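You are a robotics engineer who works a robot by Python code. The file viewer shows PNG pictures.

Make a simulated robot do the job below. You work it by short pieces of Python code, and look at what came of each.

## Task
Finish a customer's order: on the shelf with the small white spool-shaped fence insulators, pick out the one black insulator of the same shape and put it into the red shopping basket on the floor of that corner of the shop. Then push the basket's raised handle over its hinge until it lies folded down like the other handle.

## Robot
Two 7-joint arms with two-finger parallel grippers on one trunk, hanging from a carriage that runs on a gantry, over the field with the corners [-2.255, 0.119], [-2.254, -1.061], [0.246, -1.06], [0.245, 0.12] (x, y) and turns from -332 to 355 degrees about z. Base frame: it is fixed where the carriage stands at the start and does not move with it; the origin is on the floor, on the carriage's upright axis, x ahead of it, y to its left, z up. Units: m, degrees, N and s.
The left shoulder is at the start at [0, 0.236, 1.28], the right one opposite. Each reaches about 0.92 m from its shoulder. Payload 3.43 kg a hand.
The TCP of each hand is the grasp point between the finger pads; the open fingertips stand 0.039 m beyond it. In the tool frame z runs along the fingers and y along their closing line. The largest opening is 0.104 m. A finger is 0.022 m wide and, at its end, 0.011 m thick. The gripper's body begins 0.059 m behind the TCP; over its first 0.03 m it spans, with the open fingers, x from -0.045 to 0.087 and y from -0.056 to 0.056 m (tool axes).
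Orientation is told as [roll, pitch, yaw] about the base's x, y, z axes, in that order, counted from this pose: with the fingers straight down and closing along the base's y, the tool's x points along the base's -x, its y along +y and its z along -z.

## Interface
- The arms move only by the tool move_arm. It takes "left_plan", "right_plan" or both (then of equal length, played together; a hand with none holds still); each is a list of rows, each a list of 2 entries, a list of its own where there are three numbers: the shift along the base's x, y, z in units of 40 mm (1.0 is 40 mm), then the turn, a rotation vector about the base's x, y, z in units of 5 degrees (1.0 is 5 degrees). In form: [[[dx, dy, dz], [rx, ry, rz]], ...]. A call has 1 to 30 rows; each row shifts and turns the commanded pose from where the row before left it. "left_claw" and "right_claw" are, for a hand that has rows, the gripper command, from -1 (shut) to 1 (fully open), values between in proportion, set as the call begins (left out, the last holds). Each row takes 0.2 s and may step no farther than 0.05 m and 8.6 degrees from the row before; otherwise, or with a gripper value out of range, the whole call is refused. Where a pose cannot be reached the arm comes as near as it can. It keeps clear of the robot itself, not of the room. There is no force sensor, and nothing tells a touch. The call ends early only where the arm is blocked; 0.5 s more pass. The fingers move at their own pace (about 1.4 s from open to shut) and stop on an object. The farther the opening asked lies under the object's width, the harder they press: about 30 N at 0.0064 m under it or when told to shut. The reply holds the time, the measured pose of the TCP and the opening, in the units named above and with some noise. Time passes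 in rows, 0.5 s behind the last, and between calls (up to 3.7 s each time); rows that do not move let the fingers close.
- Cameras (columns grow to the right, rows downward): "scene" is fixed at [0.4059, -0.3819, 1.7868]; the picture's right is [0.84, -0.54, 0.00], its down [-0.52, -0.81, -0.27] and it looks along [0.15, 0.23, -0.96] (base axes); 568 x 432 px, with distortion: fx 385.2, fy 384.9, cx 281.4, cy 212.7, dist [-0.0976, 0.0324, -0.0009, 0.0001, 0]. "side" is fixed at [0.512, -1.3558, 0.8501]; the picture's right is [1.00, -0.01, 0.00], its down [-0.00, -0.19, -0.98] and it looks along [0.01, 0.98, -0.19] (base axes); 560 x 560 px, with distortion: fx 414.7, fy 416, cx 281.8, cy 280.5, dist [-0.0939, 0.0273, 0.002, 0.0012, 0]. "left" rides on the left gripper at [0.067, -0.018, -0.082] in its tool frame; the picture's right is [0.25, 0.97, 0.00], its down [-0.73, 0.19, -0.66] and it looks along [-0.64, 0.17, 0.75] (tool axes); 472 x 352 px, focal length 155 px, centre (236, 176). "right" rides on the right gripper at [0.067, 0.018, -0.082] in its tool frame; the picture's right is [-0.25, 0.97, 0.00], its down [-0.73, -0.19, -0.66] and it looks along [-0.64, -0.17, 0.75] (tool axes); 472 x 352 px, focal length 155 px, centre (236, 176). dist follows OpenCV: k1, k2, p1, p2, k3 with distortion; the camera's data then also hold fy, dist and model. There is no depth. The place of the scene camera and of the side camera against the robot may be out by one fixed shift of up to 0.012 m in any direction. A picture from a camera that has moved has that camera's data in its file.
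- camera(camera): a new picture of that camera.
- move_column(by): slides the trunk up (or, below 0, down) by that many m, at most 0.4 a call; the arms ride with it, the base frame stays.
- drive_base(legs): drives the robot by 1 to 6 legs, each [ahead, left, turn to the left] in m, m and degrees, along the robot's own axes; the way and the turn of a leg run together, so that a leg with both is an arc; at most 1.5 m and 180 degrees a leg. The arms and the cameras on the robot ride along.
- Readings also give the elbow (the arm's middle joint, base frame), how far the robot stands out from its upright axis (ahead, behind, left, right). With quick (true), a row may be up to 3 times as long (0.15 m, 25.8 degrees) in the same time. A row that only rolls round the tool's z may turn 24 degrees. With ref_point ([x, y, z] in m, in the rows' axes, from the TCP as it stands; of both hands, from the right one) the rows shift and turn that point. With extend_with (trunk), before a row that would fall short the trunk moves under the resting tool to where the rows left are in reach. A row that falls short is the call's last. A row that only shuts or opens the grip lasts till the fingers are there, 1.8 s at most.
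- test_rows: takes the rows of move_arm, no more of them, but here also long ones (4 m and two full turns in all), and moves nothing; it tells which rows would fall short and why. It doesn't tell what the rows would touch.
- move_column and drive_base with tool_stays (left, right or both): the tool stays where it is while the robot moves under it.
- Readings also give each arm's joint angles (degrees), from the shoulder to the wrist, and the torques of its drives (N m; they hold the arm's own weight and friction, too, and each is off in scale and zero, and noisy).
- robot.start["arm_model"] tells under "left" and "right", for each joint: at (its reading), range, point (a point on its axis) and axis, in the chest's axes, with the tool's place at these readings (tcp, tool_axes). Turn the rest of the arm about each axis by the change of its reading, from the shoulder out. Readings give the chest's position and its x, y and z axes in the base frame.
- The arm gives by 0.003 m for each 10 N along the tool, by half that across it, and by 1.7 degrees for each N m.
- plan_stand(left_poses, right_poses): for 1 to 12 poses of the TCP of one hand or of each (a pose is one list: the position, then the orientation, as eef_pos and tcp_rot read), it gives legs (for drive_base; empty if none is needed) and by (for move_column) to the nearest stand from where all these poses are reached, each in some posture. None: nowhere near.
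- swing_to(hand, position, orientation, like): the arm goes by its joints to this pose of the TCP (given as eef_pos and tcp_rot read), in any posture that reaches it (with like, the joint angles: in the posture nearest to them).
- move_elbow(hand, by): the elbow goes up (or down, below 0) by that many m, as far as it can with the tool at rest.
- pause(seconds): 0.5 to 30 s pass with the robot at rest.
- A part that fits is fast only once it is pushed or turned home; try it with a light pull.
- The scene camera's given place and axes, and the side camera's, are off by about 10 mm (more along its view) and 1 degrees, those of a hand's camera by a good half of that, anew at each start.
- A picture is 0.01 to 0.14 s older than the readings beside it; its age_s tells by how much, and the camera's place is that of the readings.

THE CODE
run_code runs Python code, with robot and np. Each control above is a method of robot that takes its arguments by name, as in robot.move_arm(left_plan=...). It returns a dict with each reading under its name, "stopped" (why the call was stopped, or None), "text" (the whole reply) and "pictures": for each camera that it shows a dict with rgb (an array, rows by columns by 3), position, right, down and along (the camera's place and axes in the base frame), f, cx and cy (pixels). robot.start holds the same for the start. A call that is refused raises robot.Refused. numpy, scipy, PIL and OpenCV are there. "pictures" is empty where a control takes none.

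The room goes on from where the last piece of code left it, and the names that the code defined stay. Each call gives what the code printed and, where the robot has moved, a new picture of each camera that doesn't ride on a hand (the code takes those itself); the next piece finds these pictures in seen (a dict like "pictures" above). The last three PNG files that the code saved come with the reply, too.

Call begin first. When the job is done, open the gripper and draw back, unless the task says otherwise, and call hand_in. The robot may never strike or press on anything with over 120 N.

Request:
begin()

```text
The code runs in /workdir/runs/start0.
time: 0.0
left_eef_pos: [0.4018, -0.0398, 0.9463]
left_tcp_rot: [0.0, 0.0, 0.0]
left_gripper_width: 0.1039
left_joint angles: [-34.5, -14.1, 73.0, 50.2, 54.3, -140.5, 88.8]
left_joint torques: [-0.31, 13.46, 16.94, 8.98, 0.09, 0.31, -0.02]
left_elbow: [0.0969, 0.1674, 1.0718]
right_eef_pos: [0.2846, -0.4385, 1.0148]
right_tcp_rot: [-0.1, -0.1, 0.1]
right_gripper_width: 0.1038
right_joint angles: [35.5, -54.6, 93.7, 78.9, 105.8, 163.9, 70.3]
right_joint torques: [-0.4, 8.1, 15.83, 7.56, -0.04, -0.01, 0.18]
right_elbow: [-0.0029, -0.2344, 1.0859]
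trunk travel left (down, up): [-0.293, 0.347]
robot x, y, heading: [0.0031, -0.0011, -0.2]
stands out: [0.454, 0.197, 0.342, 0.505]
chest position: [-0.0002, -0.0005, 1.2789]
chest axes: [[1.0, 0.0, 0.0], [0.0, 1.0, 0.0], [0.0, 0.0, 1.0]]
at 0 s; pictures: scene, side
```

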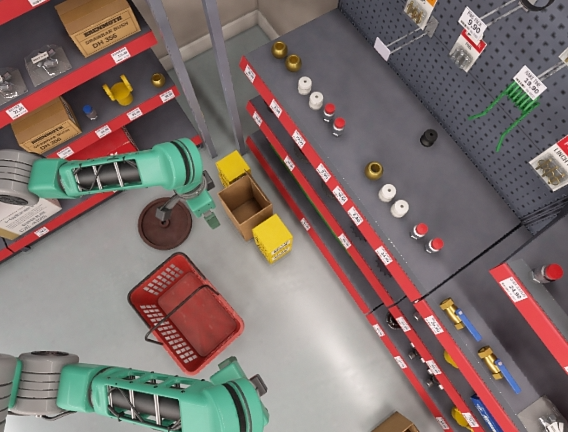

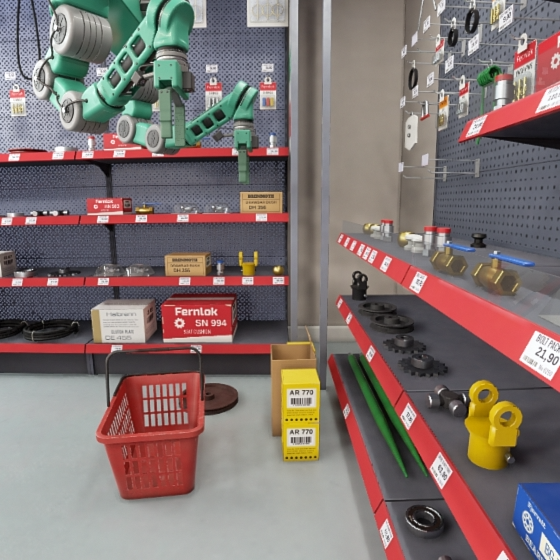

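```python
from PIL import Image
import json
print(robot.start.keys())
for k,v in robot.start.items():
    if k not in('pictures','text'):
        print(k, v)
for n,p in robot.start['pictures'].items():
    print(n,{k:v for k,v in p.items() if k!='rgb'})
def save(p,name,s=2,crop=None):
    im=Image.fromarray(np.array(p['rgb']).astype('uint8'))
    if crop: im=im.crop(crop)
    im=im.resize((int(im.width*s),int(im.height*s)),Image.LANCZOS)
    im.save(name)
save(robot.start['pictures']['scene'],'a.png',2.5)
save(robot.start['pictures']['side'],'b.png',2)
```

```text
dict_keys(['stopped', 'text', 'time', 'left_eef_pos', 'left_tcp_rot', 'left_gripper_width', 'left_joint angles', 'left_joint torques', 'left_elbow', 'right_eef_pos', 'right_tcp_rot', 'right_gripper_width', 'right_joint angles', 'right_joint torques', 'right_elbow', 'trunk travel left (down, up)', 'robot x, y, heading', 'stands out', 'chest position', 'chest axes', 'pictures', 'arm_model'])
stopped None
time 0.0
left_eef_pos [0.4018, -0.0398, 0.9463]
left_tcp_rot [0.0, 0.0, 0.0]
left_gripper_width 0.1039
left_joint angles [-34.5, -14.1, 73.0, 50.2, 54.3, -140.5, 88.8]
left_joint torques [-0.31, 13.46, 16.94, 8.98, 0.09, 0.31, -0.02]
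left_elbow [0.0969, 0.1674, 1.0718]
right_eef_pos [0.2846, -0.4385, 1.0148]
right_tcp_rot [-0.1, -0.1, 0.1]
right_gripper_width 0.1038
right_joint angles [35.5, -54.6, 93.7, 78.9, 105.8, 163.9, 70.3]
right_joint torques [-0.4, 8.1, 15.83, 7.56, -0.04, -0.01, 0.18]
right_elbow [-0.0029, -0.2344, 1.0859]
trunk travel left (down, up) [-0.293, 0.347]
robot x, y, heading [0.0031, -0.0011, -0.2]
stands out [0.454, 0.197, 0.342, 0.505]
chest position [-0.0002, -0.0005, 1.2789]
chest axes [[1.0, 0.0, 0.0], [0.0, 1.0, 0.0], [0.0, 0.0, 1.0]]
arm_model {'left': {'at': [-34.52, -14.08, 73.04, 50.2, 54.29, -140.46, 88.81], 'range': [[-107.0, 107.0], [-66.0, 124.0], [-26.0, 95.0], [2.0, 147.0], [-164.0, 164.0], [-164.0, 164.0], [-172.0, 172.0]], 'point': [[0.0, 0.2359, 0.1028], [0.0, 0.2359, 0.0], [-0.0324, 0.2582, -0.1568], [0.0977, 0.1687, -0.2081], [0.2016, 0.0972, -0.2039], [0.401, -0.0398, -0.1199], [0.401, -0.0398, -0.1899]], 'axis': [[0.0, 0.0, 1.0], [-0.5666, -0.824, 0.0], [-0.5666, -0.824, 0.0], [-0.5666, -0.824, 0.0], [-0.7783, 0.5353, -0.3282], [-0.8658, -0.0179, 0.5], [-0.0002, 0.0, 1.0]], 'slides': [False, False, False, False, False, False, False], 'tcp': [0.401, -0.0398, -0.3344], 'tool_axes': [[-1.0, 0.0001, -0.0001], [0.0001, 1.0, 0.0], [0.0002, 0.0, -1.0]]}, 'right': {'at': [35.49, -54.58, 93.71, 78.92, 105.83, 163.86, 70.34], 'range': [[-107.0, 107.0], [-66.0, 124.0], [-26.0, 95.0], [2.0, 147.0], [-164.0, 164.0], [-164.0, 164.0], [-172.0, 172.0]], 'point': [[0.0, -0.2359, 0.1028], [0.0, -0.2359, 0.0], [-0.1073, -0.1594, -0.0937], [-0.0005, -0.2356, -0.1954], [0.1005, -0.3075, -0.1719], [0.2845, -0.4388, -0.0515], [0.2845, -0.4388, -0.1215]], 'axis': [[0.0, 0.0, -1.0], [-0.5806, -0.8142, 0.0], [-0.5806, -0.8142, 0.0], [-0.5806, -0.8142, 0.0], [0.7186, -0.5124, 0.4702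], [0.8155, -0.2914, -0.5], [0.0002, 0.0, -1.0]], 'slides': [False, False, False, False, False, False, False], 'tcp': [0.2845, -0.4388, -0.266], 'tool_axes': [[-1.0, 0.0001, -0.0001], [0.0001, 1.0, 0.0], [0.0002, 0.0, -1.0]]}}
scene {'position': array([ 0.4059, -0.3819,  1.7868]), 'right': array([ 0.8385, -0.5449,  0.    ]), 'down': array([-0.5241, -0.8065, -0.2738]), 'along': array([ 0.1492,  0.2296, -0.9618]), 'f': 385.2, 'cx': 281.4, 'cy': 212.7, 'fy': 384.9, 'dist': array([-0.0976,  0.0324, -0.0009,  0.0001,  0.    ]), 'model': 'radial', 'age_s': 0.043}
right {'position': array([ 0.2186, -0.4212,  1.0959]), 'right': array([ 2.530e-01,  9.675e-01, -7.000e-04]), 'down': array([ 0.7296, -0.1903,  0.6568]), 'along': array([ 0.6354, -0.1667, -0.7541]), 'f': 155.1, 'cx': 236.0, 'cy': 176.0, 'age_s': 0.031}
left {'position': array([ 0.3356, -0.057 ,  1.0278]), 'right': array([-2.521e-01,  9.677e-01, -8.000e-04]), 'down': array([0.7298, 0.1907, 0.6565]), 'along': array([ 0.6355,  0.1649, -0.7543]), 'f': 155.1, 'cx': 236.0, 'cy': 176.0, 'age_s': 0.039}
side {'position': array([ 0.512 , -1.3558,  0.8501]), 'right': array([ 0.9999, -0.0134,  0.    ]), 'down': array([-0.0025, -0.1895, -0.9819]), 'along': array([ 0.0131,  0.9818, -0.1895]), 'f': 414.7, 'cx': 281.8, 'cy': 280.5, 'fy': 416.0, 'dist': array([-0.0939,  0.0273,  0.002 ,  0.0012,  0.    ]), 'model': 'radial', 'age_s': 0.049}
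at 0 s; pictures: a.png, b.png
```

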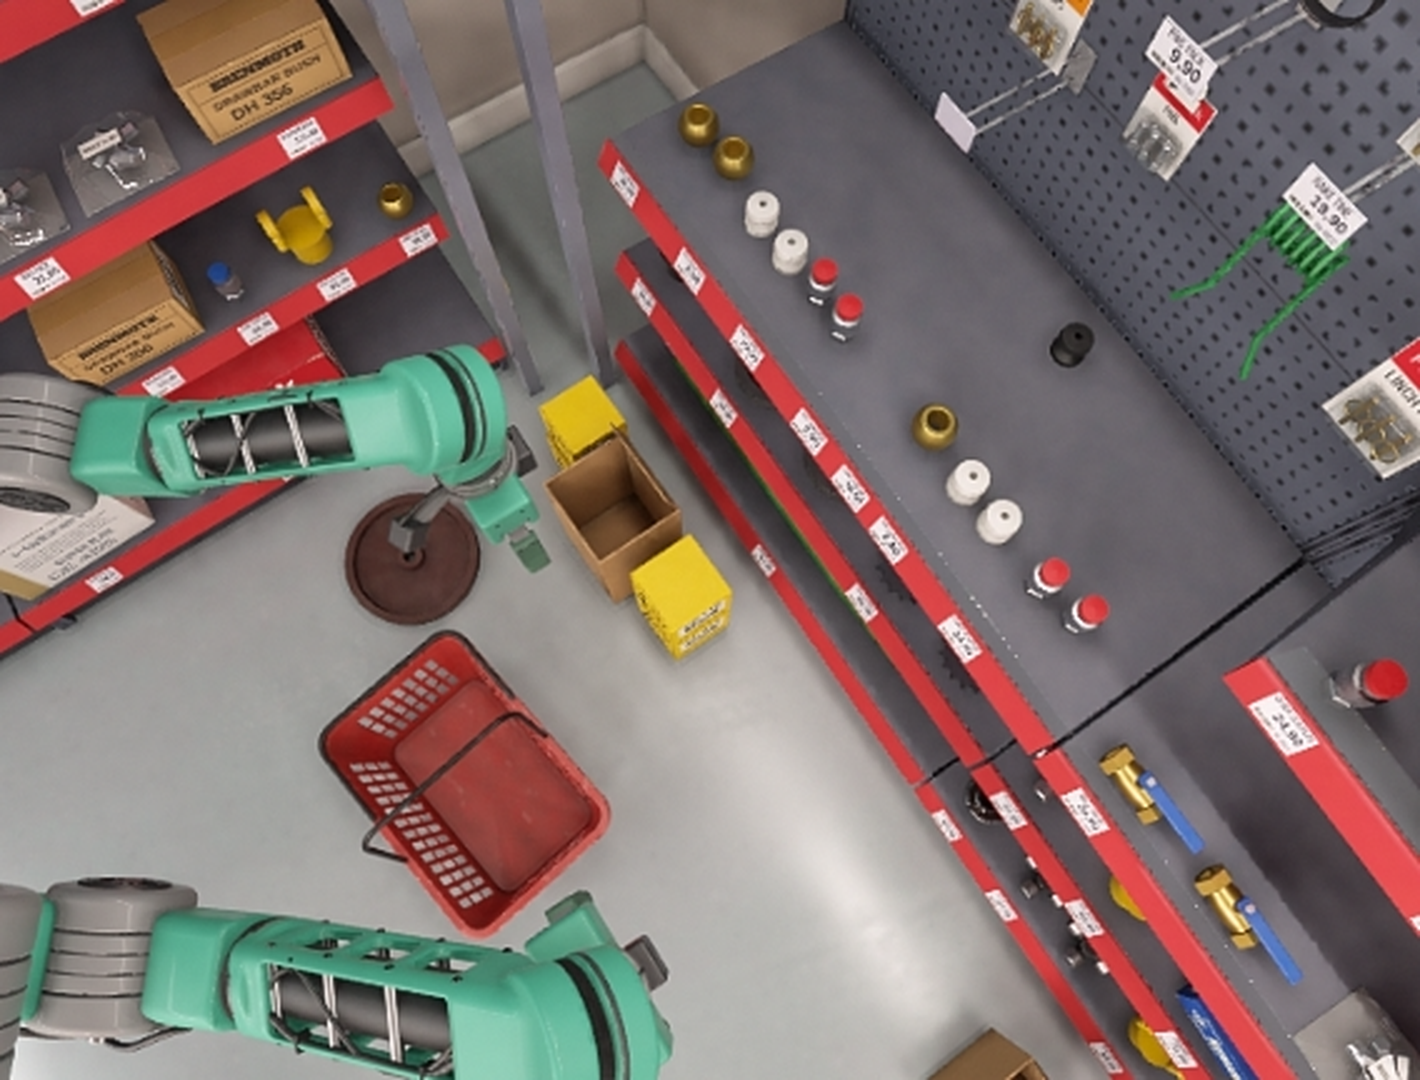

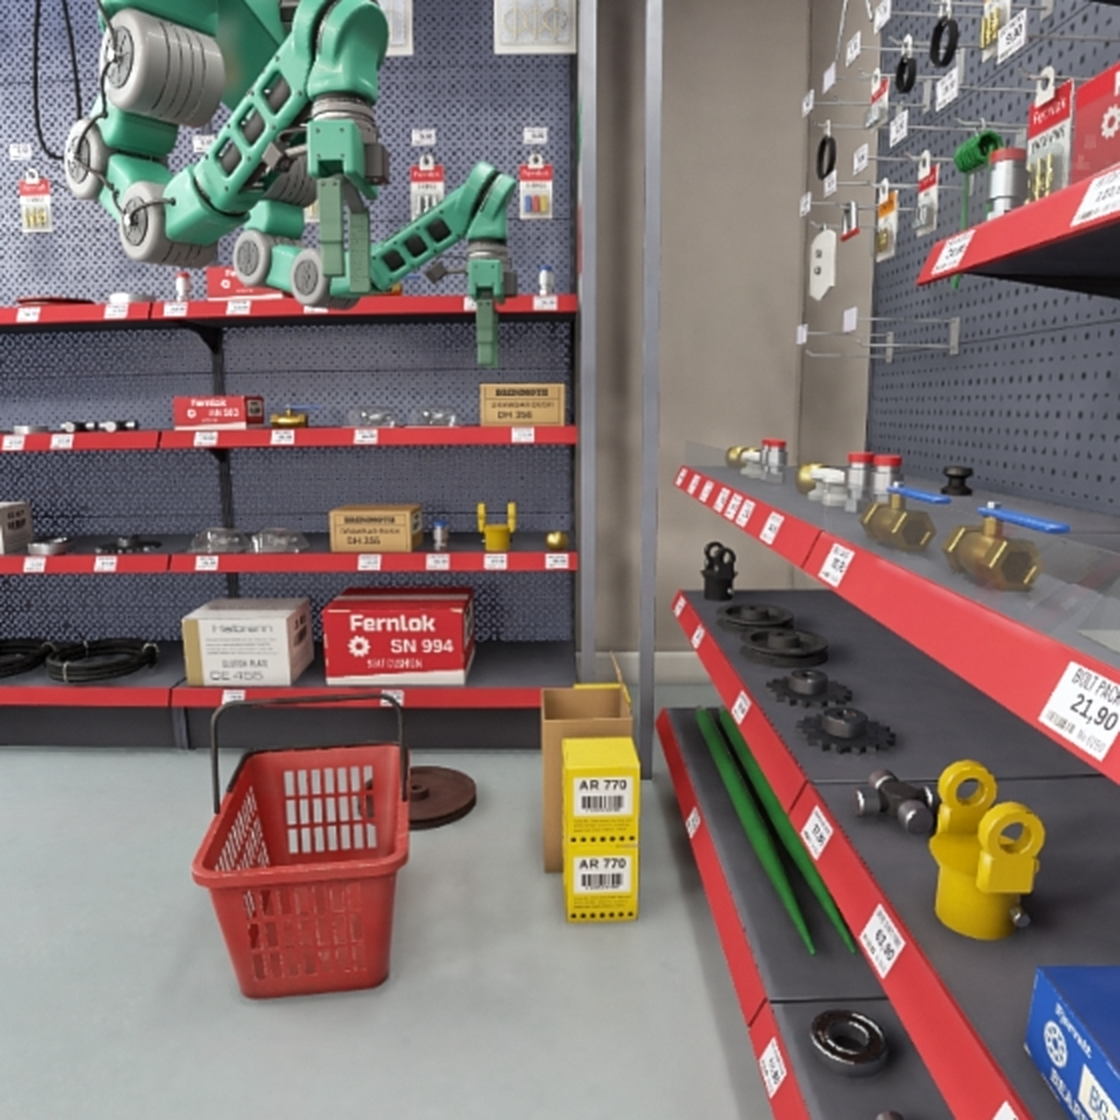

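```python
import cv2
from scipy.spatial.transform import Rotation as Rot
def Kof(p): return np.array([[p['f'],0,p['cx']],[0,p.get('fy',p['f']),p['cy']],[0,0,1.]])
def ray(p,u,v):
    d=np.array(p.get('dist',np.zeros(5)),float)
    xy=cv2.undistortPointsIter(np.array([[[u,v]]],float),Kof(p),d,None,None,(3,100,1e-9))[0,0]
    r=xy[0]*np.array(p['right'])+xy[1]*np.array(p['down'])+np.array(p['along'])
    return np.array(p['position']),r/np.linalg.norm(r)
def proj(p,X):
    X=np.atleast_2d(X)-np.array(p['position'])
    c=np.stack([X@p['right'],X@p['down'],X@p['along']],1)
    uv,_=cv2.projectPoints(c,np.zeros(3),np.zeros(3),Kof(p),np.array(p.get('dist',np.zeros(5)),float))
    return uv[:,0]
def tri(*obs):
    A=np.zeros((3,3));b=np.zeros(3);R=[]
    for p,u,v in obs:
        o,d=ray(p,u,v);M=np.eye(3)-np.outer(d,d);A+=M;b+=M@o;R.append((o,M))
    X=np.linalg.solve(A,b)
    return X.round(4),[round(float(np.linalg.norm(M@(X-o))),4) for o,M in R]
def onz(p,u,v,z):
    o,d=ray(p,u,v);return (o+d*(z-o[2])/d[2]).round(4)
S0=robot.start['pictures']['scene'];D0=robot.start['pictures']['side']
print('black',tri((S0,429.5,136),(D0,478.5,234)))
print('red cap', tri((S0,436,244),(D0,443,229)))
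print('shelf corner', tri((S0,243,56),(D0,341.5,233)))
print('shelf joint', tri((S0,419,298),(D0,410,266)))
print('handle top L', tri((S0,146,338),(D0,108,353)))
print('handle top R', tri((S0,208,286),(D0,199,349)))
print('rim near L', tri((S0,191,376),(D0,97,434)))
print('rim near R', tri((S0,244,326),(D0,203,428)))
save(S0,'a.png',6,(110,235,270,390))
save(D0,'b.png',6,(80,330,250,510))
save(robot.start['pictures']['left'],'c.png',2)
```

```text
black (array([ 1.0852, -0.1807,  0.7539]), [0.0131, 0.0131])
red cap (array([ 0.8722, -0.446 ,  0.7861]), [0.0107, 0.0107])
shelf corner (array([0.7756, 0.4014, 0.7123]), [0.0134, 0.0134])
shelf joint (array([ 0.7685, -0.5424,  0.7186]), [0.012, 0.012])
handle top L (array([-0.0138, -0.1725,  0.4005]), [0.0107, 0.0107])
handle top R (array([ 0.2614, -0.1351,  0.3994]), [0.0093, 0.0093])
rim near L (array([ 0.0163, -0.3642,  0.2422]), [0.0106, 0.0106])
rim near R (array([ 0.29  , -0.3152,  0.2342]), [0.0165, 0.0165])
at 0 s; pictures: a.png, b.png, c.png
```

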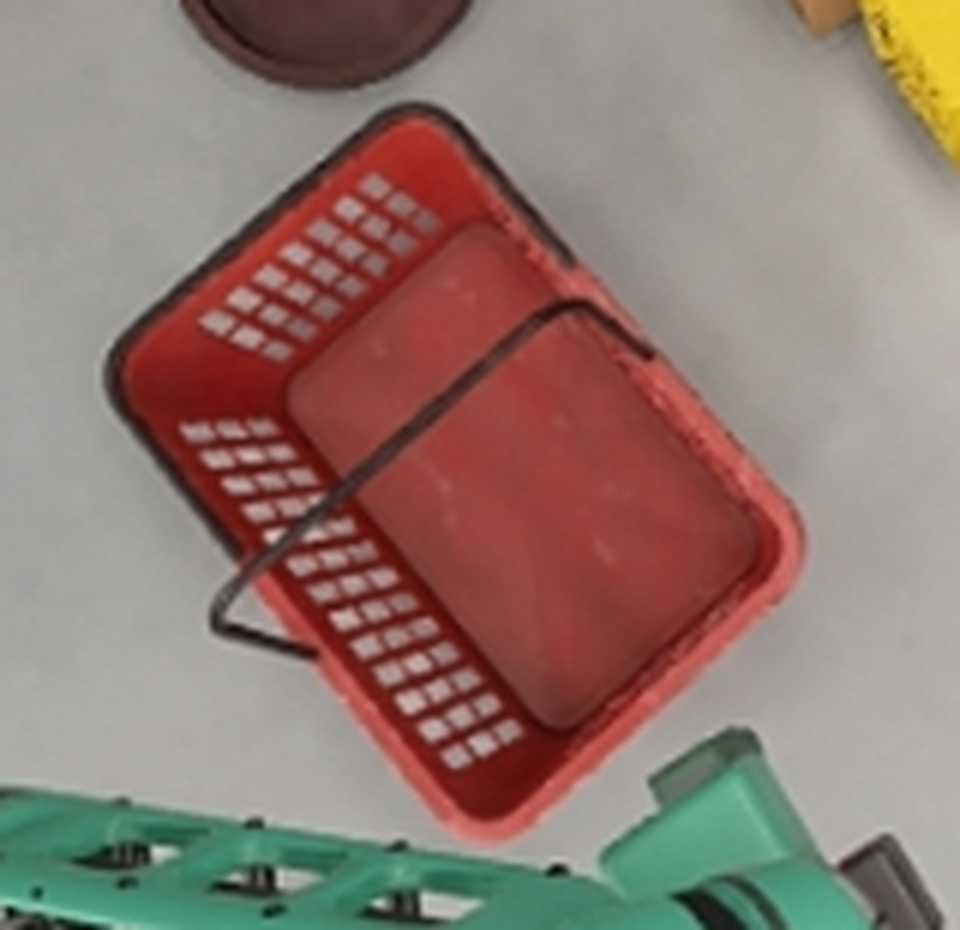

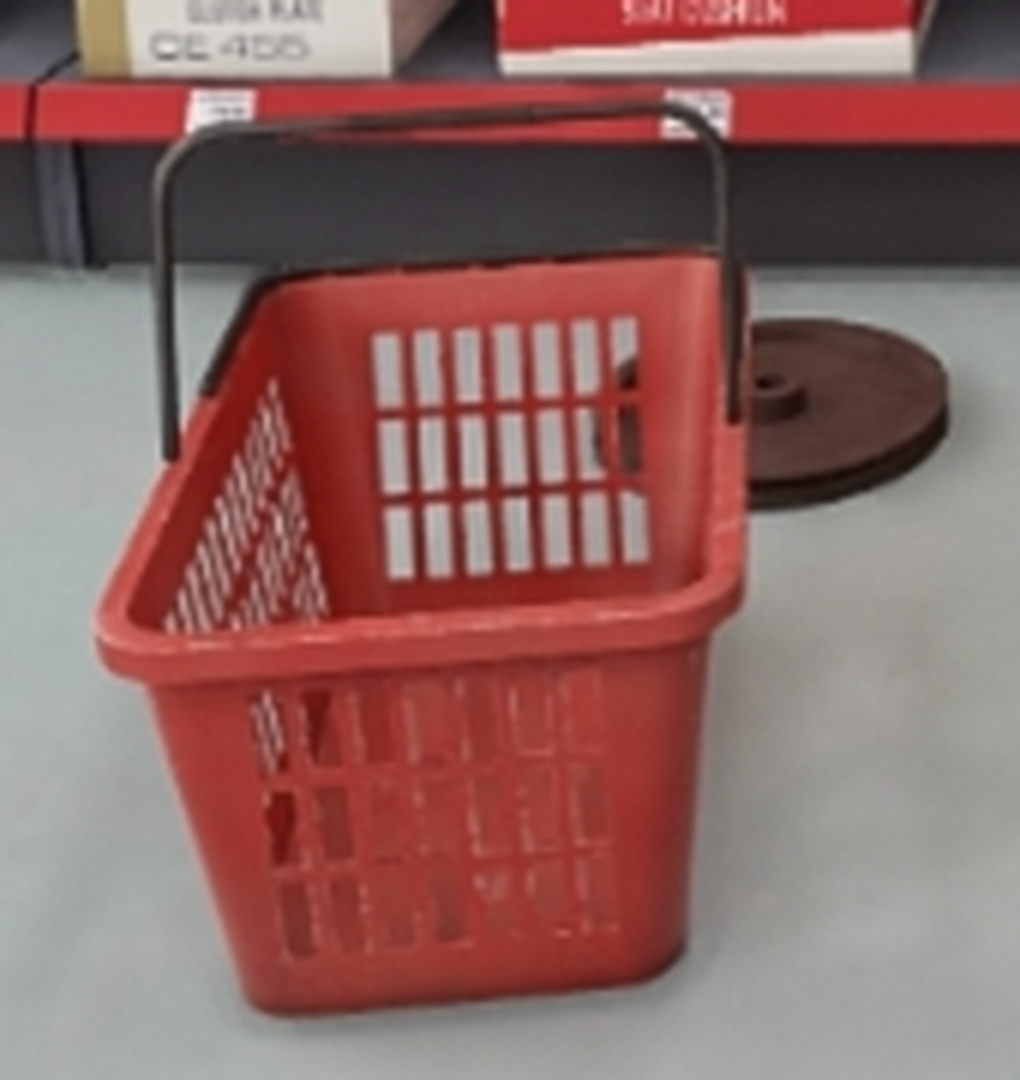

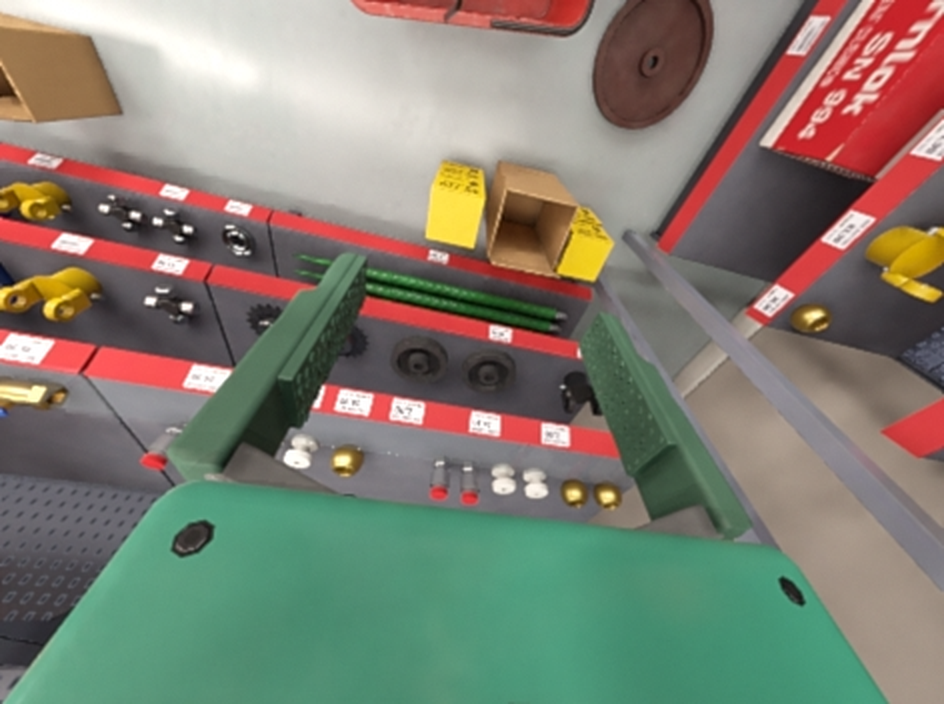

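```python
save(S0,'a.png',5,(350,0,568,230))
save(D0,'b.png',5,(330,20,560,310))
save(robot.start['pictures']['right'],'c.png',2.5)
print('tine tip1',tri((S0,497,151),(D0,478,143)))
print('peg label',tri((S0,382,49),(D0,425,160)))
print('peg base',tri((S0,431,27),(D0,477,168)))
print('upper shelf corner',tri((S0,490,271),(D0,459,141)))
print('coil',tri((S0,521,98),(D0,488,76)))
for z in (0.70,0.72):
    print(z,[onz(S0,*q,z) for q in [(339,9),(522,225),(243,56),(419,298)]])
```

```text
tine tip1 (array([ 1.0127, -0.3365,  0.9992]), [0.0102, 0.0102])
peg label (array([0.993 , 0.0326, 0.9807]), [0.0107, 0.0107])
peg base (array([1.1713, 0.0313, 0.9573]), [0.0115, 0.0115])
upper shelf corner (array([ 0.8541, -0.5508,  0.9611]), [0.0082, 0.0082])
coil (array([ 1.0317, -0.2947,  1.1565]), [0.0089, 0.0089])
0.7 [array([1.1584, 0.3991, 0.7   ]), array([ 1.1608, -0.55  ,  0.7   ]), array([0.7658, 0.41  , 0.7   ]), array([ 0.7623, -0.5416,  0.7   ])]
0.72 [array([1.1445, 0.3847, 0.72  ]), array([ 1.1469, -0.5469,  0.72  ]), array([0.7591, 0.3954, 0.72  ]), array([ 0.7557, -0.5387,  0.72  ])]
at 0 s; pictures: a.png, b.png, c.png
```

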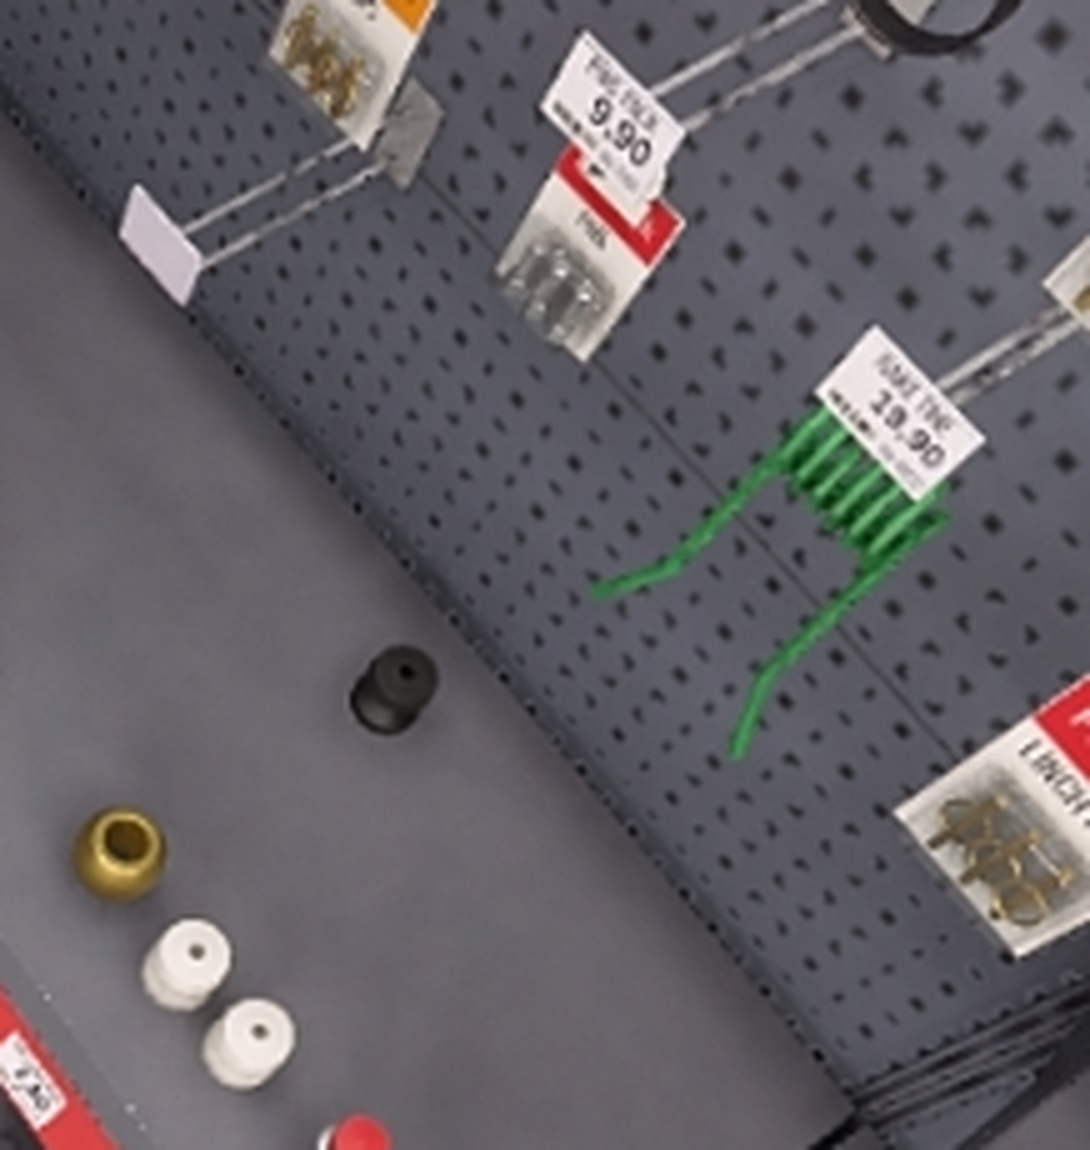

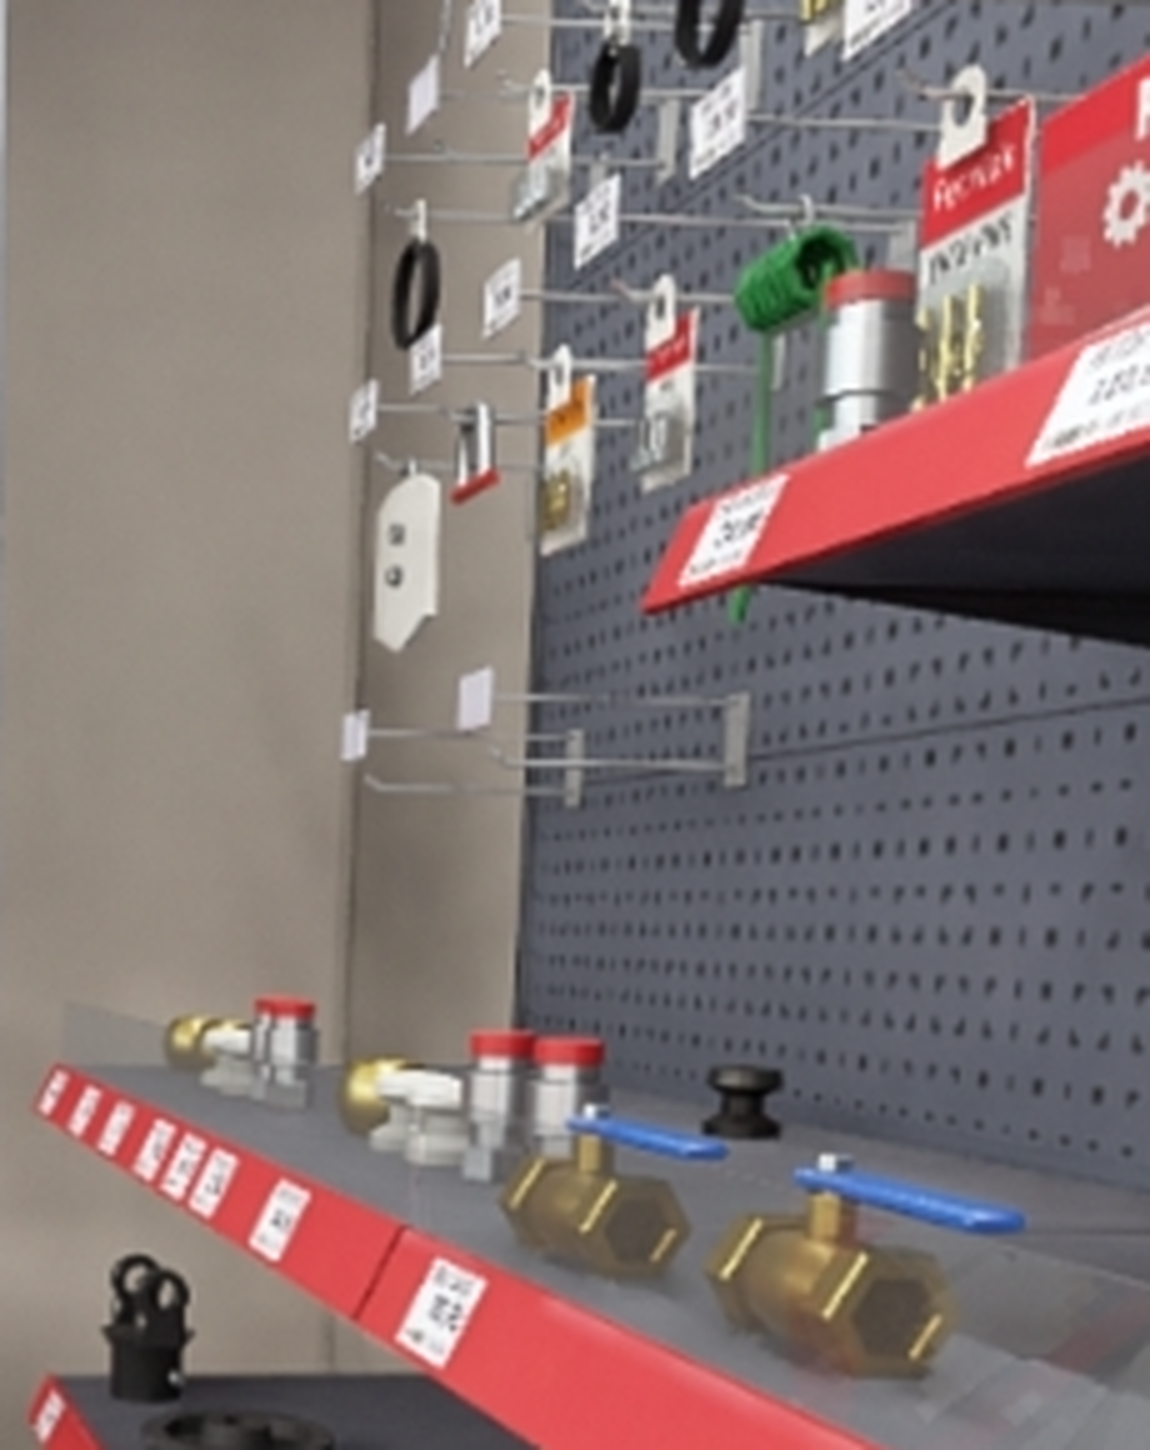

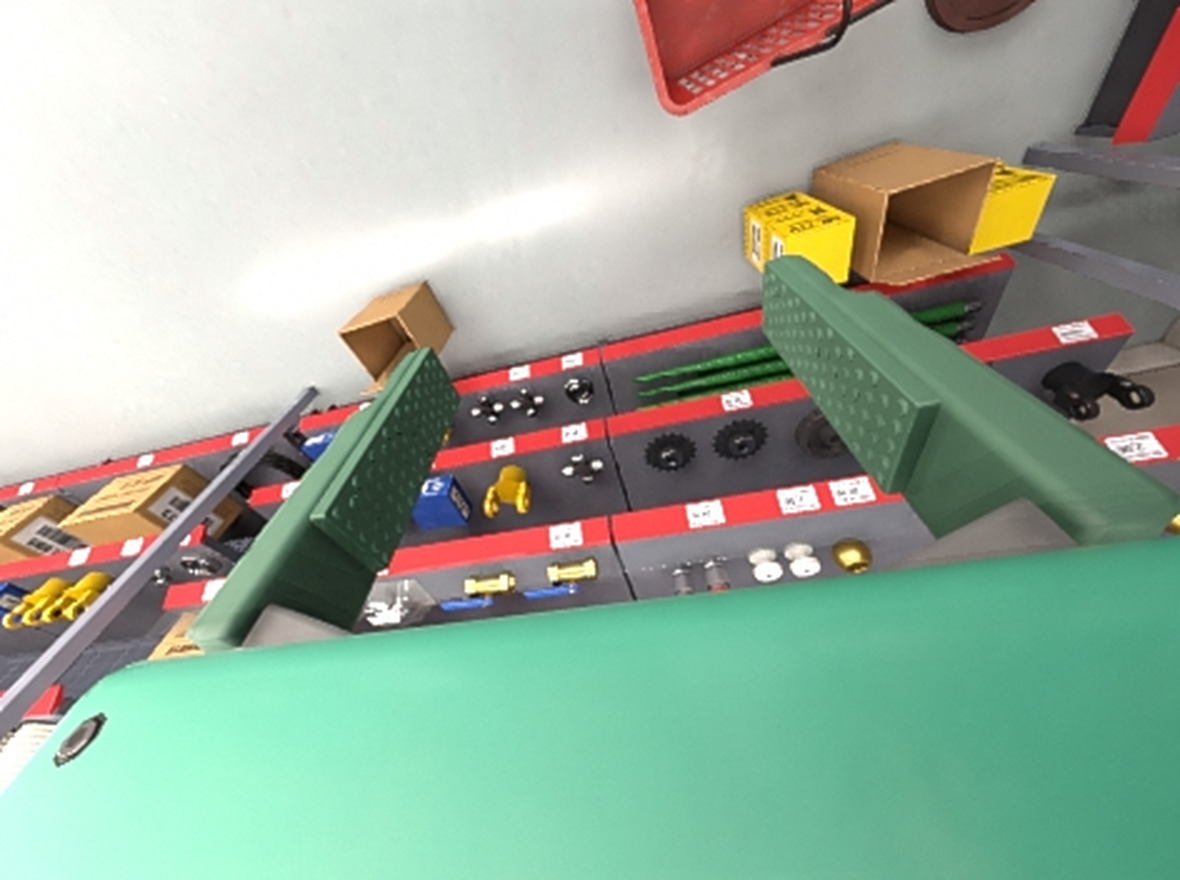

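```python
from scipy.optimize import least_squares
AM=robot.start['arm_model']
R0=np.diag([-1.,1,-1])
def rpy2R(rpy): return Rot.from_euler('xyz',rpy,degrees=True).as_matrix()@R0
def R2rpy(R): return Rot.from_matrix(R@R0.T).as_euler('xyz',degrees=True)
def fk(hand,q,chest=np.zeros(3),head=0):
    m=AM[hand];R=np.eye(3);t=np.zeros(3);pts=[]
    for i in range(7):
        a=np.array(m['axis'][i]);a=a/np.linalg.norm(a);p=np.array(m['point'][i])
        pts.append(R@p+t)
        Ri=Rot.from_rotvec(a*np.radians(q[i]-m['at'][i])).as_matrix()
        t=R@(p-Ri@p)+t;R=R@Ri
    tcp=R@np.array(m['tcp'])+t;Rt=R@np.array(m['tool_axes']).T
    H=Rot.from_euler('z',head,degrees=True).as_matrix()
    return H@tcp+chest,H@Rt,np.array(pts)@H.T+chest
def ik(hand,pos,R,chest,head,q0,w=1e-4):
    rg=np.array(AM[hand]['range'])
    def f(q):
        p,Rt,_=fk(hand,q,chest,head)
        return np.r_[(p-pos)*10,Rot.from_matrix(Rt@R.T).as_rotvec(),w*(q-q0)]
    s=least_squares(f,np.clip(q0,rg[:,0]+2.1,rg[:,1]-2.1),bounds=(rg[:,0]+2,rg[:,1]-2))
    return s.x,np.linalg.norm(s.fun[:6])
def tiltR(th,az=0,flip=True):
    R=rpy2R([0,0,180 if flip else 0])
    return Rot.from_euler('z',az,degrees=True).as_matrix()@Rot.from_euler('y',-th,degrees=True).as_matrix()@R
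np.set_printoptions(precision=3,suppress=True,linewidth=160)
Rg=tiltR(50);print(R2rpy(Rg))
rng=np.random.default_rng(0)
rg=np.array(AM['left']['range'])
chest=np.array([0.2,-0.30,1.2]);head=-45
for pos in ([1.08,-0.18,0.755],[0.85,-0.18,0.92],[0.7,-0.18,0.95]):
    print(pos)
    for i in range(8):
        q,e=ik('left',np.array(pos),Rg,chest,head,rng.uniform(rg[:,0],rg[:,1]),1e-5)
        if e<2e-3: print(q.round(0),fk('left',q,chest,head)[2][3])
print(robot.plan_stand(left_poses=[[1.08,-0.18,0.755]+list(R2rpy(Rg))])['text'])
```

```text
[  0.  50. 180.]
[1.08, -0.18, 0.755]
[ 40.  21.  10.  59. 162.  47.  -5.] [ 0.54  -0.148  0.93 ]
[  40.   10.   43.   29.    3.  -39. -161.] [ 0.548 -0.149  0.975]
[  40.   25.    2.   64.    7.  -48. -160.] [ 0.54  -0.148  0.926]
[0.85, -0.18, 0.92]
[  37.  -14.   10.  127.   19.  -88. -147.] [ 0.356 -0.132  0.879]
[  37.  -46.   61.   99.   14.  -76. -150.] [ 0.33  -0.128  0.941]
[ 37.   3. -21. 143. 147.  90. -19.] [ 0.359 -0.132  0.873]
[ 37. -14.  10. 128. 147.  88. -19.] [ 0.356 -0.132  0.879]
[  37.  -62.   84.   85.   11.  -67. -152.] [ 0.318 -0.126  0.988]
[0.7, -0.18, 0.95]
[  29.  -56.   28.  145.   10.  -81. -142.] [ 0.196 -0.086  0.95 ]
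[ 30. -56.  28. 145. 144.  81.  -8.] [ 0.196 -0.086  0.95 ]
[ 30. -56.  28. 145. 144.  81.  -8.] [ 0.196 -0.086  0.95 ]
[  29.  -64.   38.  141.    9.  -78. -143.] [ 0.19  -0.084  0.968]
[  29.  -56.   28.  145.   10.  -81. -142.] [ 0.196 -0.086  0.95 ]
legs: [[0.225, -0.075, 0.0], [0.0, 0.0, -60.0]]
by: -0.2
at 0 s; pictures: scene, side
```

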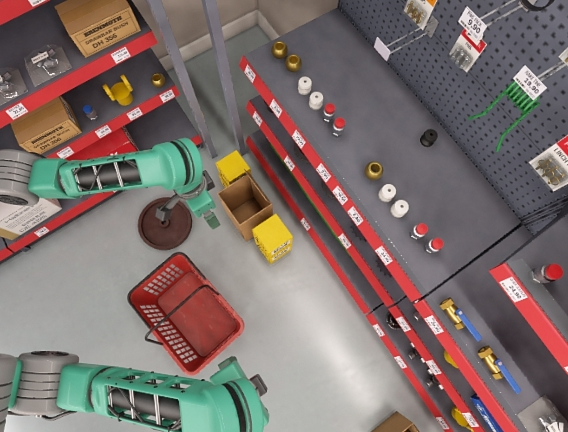

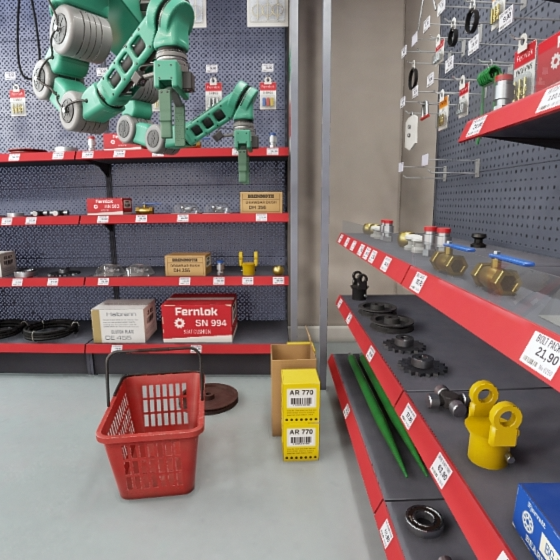

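```python
def show(r):
    print('stopped:',r['stopped'])
    for k in ['time','left_eef_pos','left_tcp_rot','left_gripper_width','left_joint angles','left_joint torques','left_elbow','right_eef_pos','trunk travel left (down, up)','robot x, y, heading','chest position']:
        if k in r: print(' ',k,r[k])
def leg_to(r,x,y):
    x0,y0,h=r['robot x, y, heading'];h=np.radians(h);dx,dy=x-x0,y-y0
    return [float(dx*np.cos(h)+dy*np.sin(h)),float(-dx*np.sin(h)+dy*np.cos(h)),0]
r=robot.drive_base(legs=[[0,0,-45]])
r=robot.drive_base(legs=[leg_to(r,0.2,-0.3)])
show(r);print(r['text'])
```

```text
stopped: None
  time 5.0
  left_eef_pos [0.4634, -0.6224, 0.9459]
  left_tcp_rot [0.0, 0.1, -44.9]
  left_gripper_width 0.1039
  left_joint angles [-34.5, -14.1, 73.0, 50.2, 54.3, -140.5, 88.8]
  left_joint torques [0.17, 13.43, 16.5, 9.11, 0.04, 0.35, -0.06]
  left_elbow [0.3961, -0.2576, 1.0687]
  right_eef_pos [0.0987, -0.8218, 1.0147]
  trunk travel left (down, up) [-0.293, 0.347]
  robot x, y, heading [0.2089, -0.3104, -44.9]
  chest position [0.2073, -0.3092, 1.2803]
time: 5.0
left_eef_pos: [0.4634, -0.6224, 0.9459]
left_tcp_rot: [0.0, 0.1, -44.9]
left_gripper_width: 0.1039
left_joint angles: [-34.5, -14.1, 73.0, 50.2, 54.3, -140.5, 88.8]
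left_joint torques: [0.17, 13.43, 16.5, 9.11, 0.04, 0.35, -0.06]
left_elbow: [0.3961, -0.2576, 1.0687]
right_eef_pos: [0.0987, -0.8218, 1.0147]
right_tcp_rot: [0.0, 0.0, -45.0]
right_gripper_width: 0.1038
right_joint angles: [35.5, -54.6, 93.7, 78.9, 105.8, 163.9, 70.3]
right_joint torques: [-0.43, 8.12, 15.82, 7.72, -0.12, -0.03, 0.22]
right_elbow: [0.041, -0.4734, 1.0831]
trunk travel left (down, up): [-0.293, 0.347]
robot x, y, heading: [0.2089, -0.3104, -44.9]
stands out: [0.455, 0.197, 0.342, 0.505]
chest position: [0.2073, -0.3092, 1.2803]
chest axes: [[0.7071, -0.7072, 0.0002], [0.7072, 0.7071, 0.0001], [-0.0002, 0.0001, 1.0]]
at 5 s; pictures: scene, side
```

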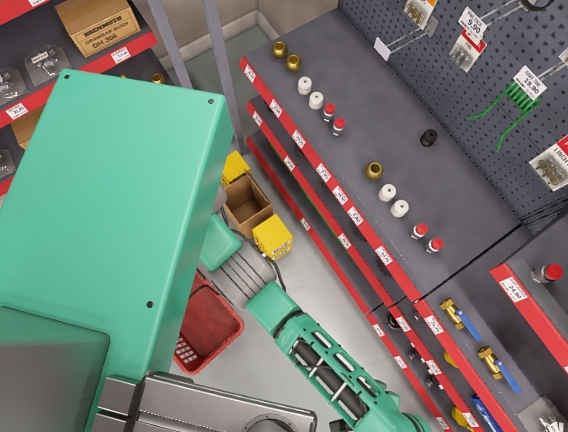

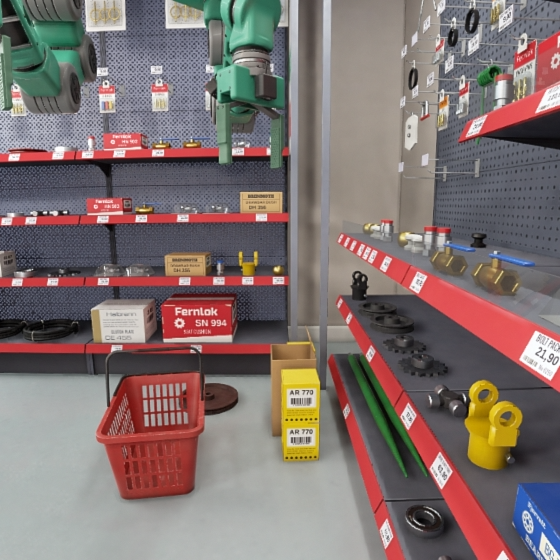

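```python
def state(r): return np.array(r['chest position']),np.degrees(np.arctan2(r['chest axes'][0][1],r['chest axes'][0][0]))
chest,head=state(r);print(chest,head)
q0=np.array(r['left_joint angles'])
print(fk('left',q0,chest,head)[0])
q1,e=ik('left',np.array([0.72,-0.2,0.95]),Rg,chest,head,np.array([30,-30,40,120,10,-80,-143.]))
print(q1,e)
for s in np.linspace(0,1,9):
    p,R,pts=fk('left',q0+(q1-q0)*s,chest,head);print(p,R[:,2],pts[3],pts[5])
for pos in ([0.85,-0.18,0.92],[1.0,-0.18,0.83],[1.08,-0.18,0.755]):
    for cz in (1.28,1.2):
        q,e=ik('left',np.array(pos),Rg,np.r_[chest[:2],cz],head,q1);print(pos,cz,q,e,fk('left',q,np.r_[chest[:2],cz],head)[2][3])
```

```text
[ 0.207 -0.309  1.28 ] -45.004051175805536
[ 0.463 -0.621  0.945]
[  27.393  -56.098   25.67   134.633    2.021  -66.43  -141.307] 3.421808418525222e-05
[ 0.463 -0.621  0.945] [ 0.     0.001 -1.   ] [ 0.396 -0.259  1.072] [ 0.463 -0.621  1.16 ]
[ 0.524 -0.595  0.917] [ 0.025 -0.072 -0.997] [ 0.403 -0.229  1.047] [ 0.518 -0.58   1.131]
[ 0.58  -0.558  0.894] [ 0.084 -0.141 -0.986] [ 0.4   -0.196  1.026] [ 0.562 -0.528  1.106]
[ 0.63  -0.511  0.879] [ 0.176 -0.194 -0.965] [ 0.387 -0.161  1.01 ] [ 0.593 -0.47   1.086]
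[ 0.671 -0.455  0.873] [ 0.292 -0.219 -0.931] [ 0.363 -0.13   1.   ] [ 0.609 -0.408  1.073]
[ 0.702 -0.393  0.876] [ 0.42  -0.212 -0.882] [ 0.33  -0.104  0.998] [ 0.612 -0.347  1.066]
[ 0.72  -0.327  0.891] [ 0.55  -0.171 -0.818] [ 0.289 -0.087  1.002] [ 0.602 -0.291  1.066]
[ 0.726 -0.262  0.915] [ 0.668 -0.098 -0.738] [ 0.245 -0.081  1.013] [ 0.582 -0.241  1.073]
[ 0.72 -0.2   0.95] [ 0.766  0.    -0.643] [ 0.199 -0.087  1.032] [ 0.556 -0.2    1.088]
[0.85, -0.18, 0.92] 1.28 [  38.112  -31.088   27.542  111.43    12.561  -68.389 -153.51 ] 2.9079901853190465e-05 [ 0.318 -0.136  0.978]
[0.85, -0.18, 0.92] 1.2 [  38.111  -30.93    35.912  114.77    18.265  -83.023 -149.756] 4.386165427769106e-05 [ 0.343 -0.139  0.903]
[1.0, -0.18, 0.83] 1.28 [  40.338    1.251   14.959   78.603    8.792  -52.481 -159.568] 3.937952259882676e-05 [ 0.458 -0.149  0.974]
[1.0, -0.18, 0.83] 1.2 [  40.337   -0.555   21.271   85.237   13.627  -65.812 -156.658] 3.965764848242779e-05 [ 0.465 -0.15   0.9  ]
[1.08, -0.18, 0.755] 1.28 [  41.024   27.207    1.029   49.171    1.578  -32.02  -163.433] 8.432457206861897e-05 [ 0.557 -0.155  1.011]
[1.08, -0.18, 0.755] 1.2 [  41.024   19.981    8.673   62.281    7.862  -47.829 -161.433] 5.567565809830682e-05 [ 0.539 -0.154  0.924]
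at 5 s; pictures: none, as the robot has not moved
```

```python
q1,e=ik('left',np.array([0.72,-0.2,0.98]),Rg,chest,head,q1);print(q1,e)
r=robot.swing_to(hand='left',position=[0.72,-0.2,0.98],orientation=[0,50,180],like=[float(x) for x in q1])
show(r)
def cam(n): return robot.camera(camera=n)['pictures'][n]
L1=cam('left');save(L1,'a.png',2.5)
```

```text
[  27.391  -56.521   28.472  137.024    4.649  -72.038 -140.962] 8.871882852034751e-06
stopped: None
  time 10.0
  left_eef_pos [0.7191, -0.2, 0.9809]
  left_tcp_rot [0.0, 50.1, -179.9]
  left_gripper_width 0.1039
  left_joint angles [27.4, -61.3, 35.2, 134.6, 4.3, -71.3, -141.0]
  left_joint torques [-0.29, -1.0, 8.61, 9.99, -0.28, 1.06, 0.02]
  left_elbow [0.203, -0.0885, 1.0345]
  right_eef_pos [0.0986, -0.822, 1.0147]
  trunk travel left (down, up) [-0.293, 0.347]
  robot x, y, heading [0.2092, -0.3107, -44.9]
  chest position [0.2067, -0.31, 1.2728]
at 10 s; pictures: scene, side, a.png
```

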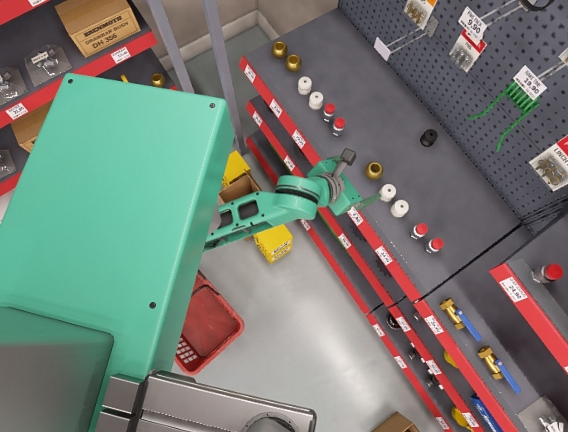

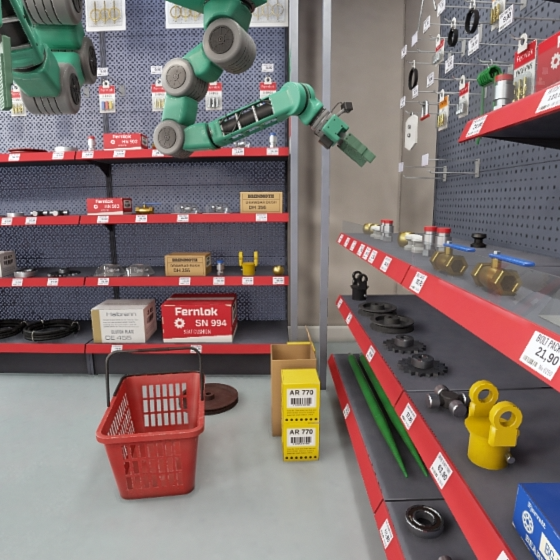

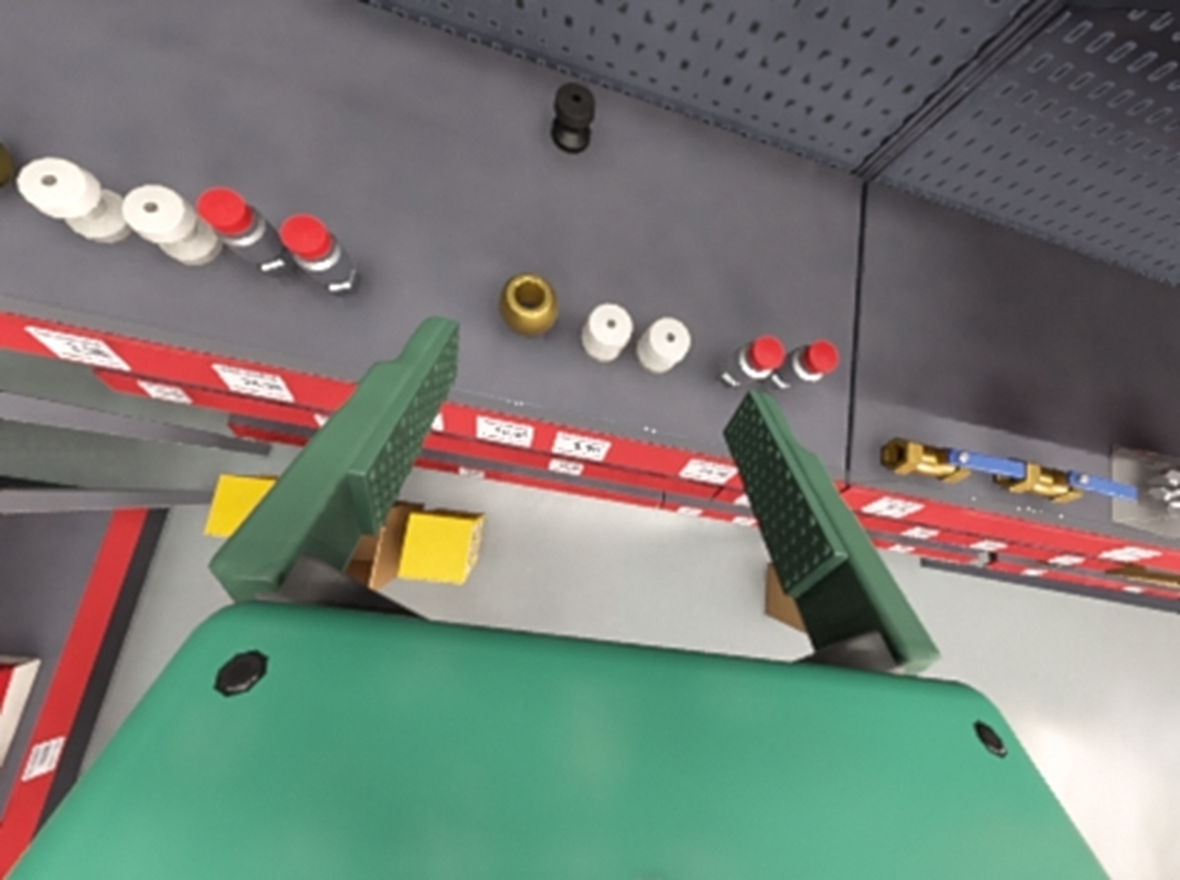

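```python
def pose(r,h='left'): return np.array(r[h+'_eef_pos']),rpy2R(r[h+'_tcp_rot'])
def rows_to(p0,Ra,p1,Rb,step=0.025,ang=5):
    rv=Rot.from_matrix(Rb@Ra.T).as_rotvec(degrees=True);d=np.array(p1)-p0
    n=int(max(1,np.ceil(np.linalg.norm(d)/step),np.ceil(np.linalg.norm(rv)/ang)))
    return [[(d/n/0.04).tolist(),(rv/n/5).tolist()] for _ in range(n)]
Z=[[0,0,0],[0,0,0]]
def go(p1,Rb=None,step=0.025,ang=5,claw=None,**kw):
    global r
    p0,Ra=pose(r)
    if Rb is None: Rb=Ra
    rows=rows_to(p0,Ra,p1,Rb,step,ang)
    for i in range(0,len(rows),30):
        a=dict(left_plan=rows[i:i+30],**kw)
        if claw is not None: a['left_claw']=claw
        r=robot.move_arm(**a)
        if r['stopped']: print('STOP',r['stopped']);break
    return r
def grip(c,n=1):
    global r
    r=robot.move_arm(left_plan=[Z]*n,left_claw=c);return r
go([0.80,-0.10,0.92],Rg);L2=cam('left')
go([0.90,-0.18,0.89],Rg);L3=cam('left');show(r)
grip(-0.2);L3b=cam('left');r3b=r;print(r['left_gripper_width']);D3b=cam('side')
grip(-1);L3c=cam('left');r3c=r;print(r['left_gripper_width']);D3c=cam('side')
grip(1);D3=cam('side')
save(L2,'a.png',2.5);save(L3,'b.png',2.5)
im=np.vstack([np.hstack([L3b['rgb'],L3c['rgb']])]);save({'rgb':im},'c.png',1.7)
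```

```text
stopped: None
  time 13.4
  left_eef_pos [0.9011, -0.1801, 0.8893]
  left_tcp_rot [0.0, 50.1, 179.9]
  left_gripper_width 0.1039
  left_joint angles [39.1, -23.4, 29.5, 98.5, 11.8, -64.3, -155.5]
  left_joint torques [0.39, 7.68, 13.13, 10.58, 0.01, 1.21, -0.07]
  left_elbow [0.3633, -0.1421, 0.9667]
  right_eef_pos [0.0983, -0.8219, 1.0147]
  trunk travel left (down, up) [-0.293, 0.347]
  robot x, y, heading [0.2091, -0.3107, -44.9]
  chest position [0.2065, -0.31, 1.2726]
0.0418
0.0001
at 18 s; pictures: scene, side, a.png, b.png, c.png
```

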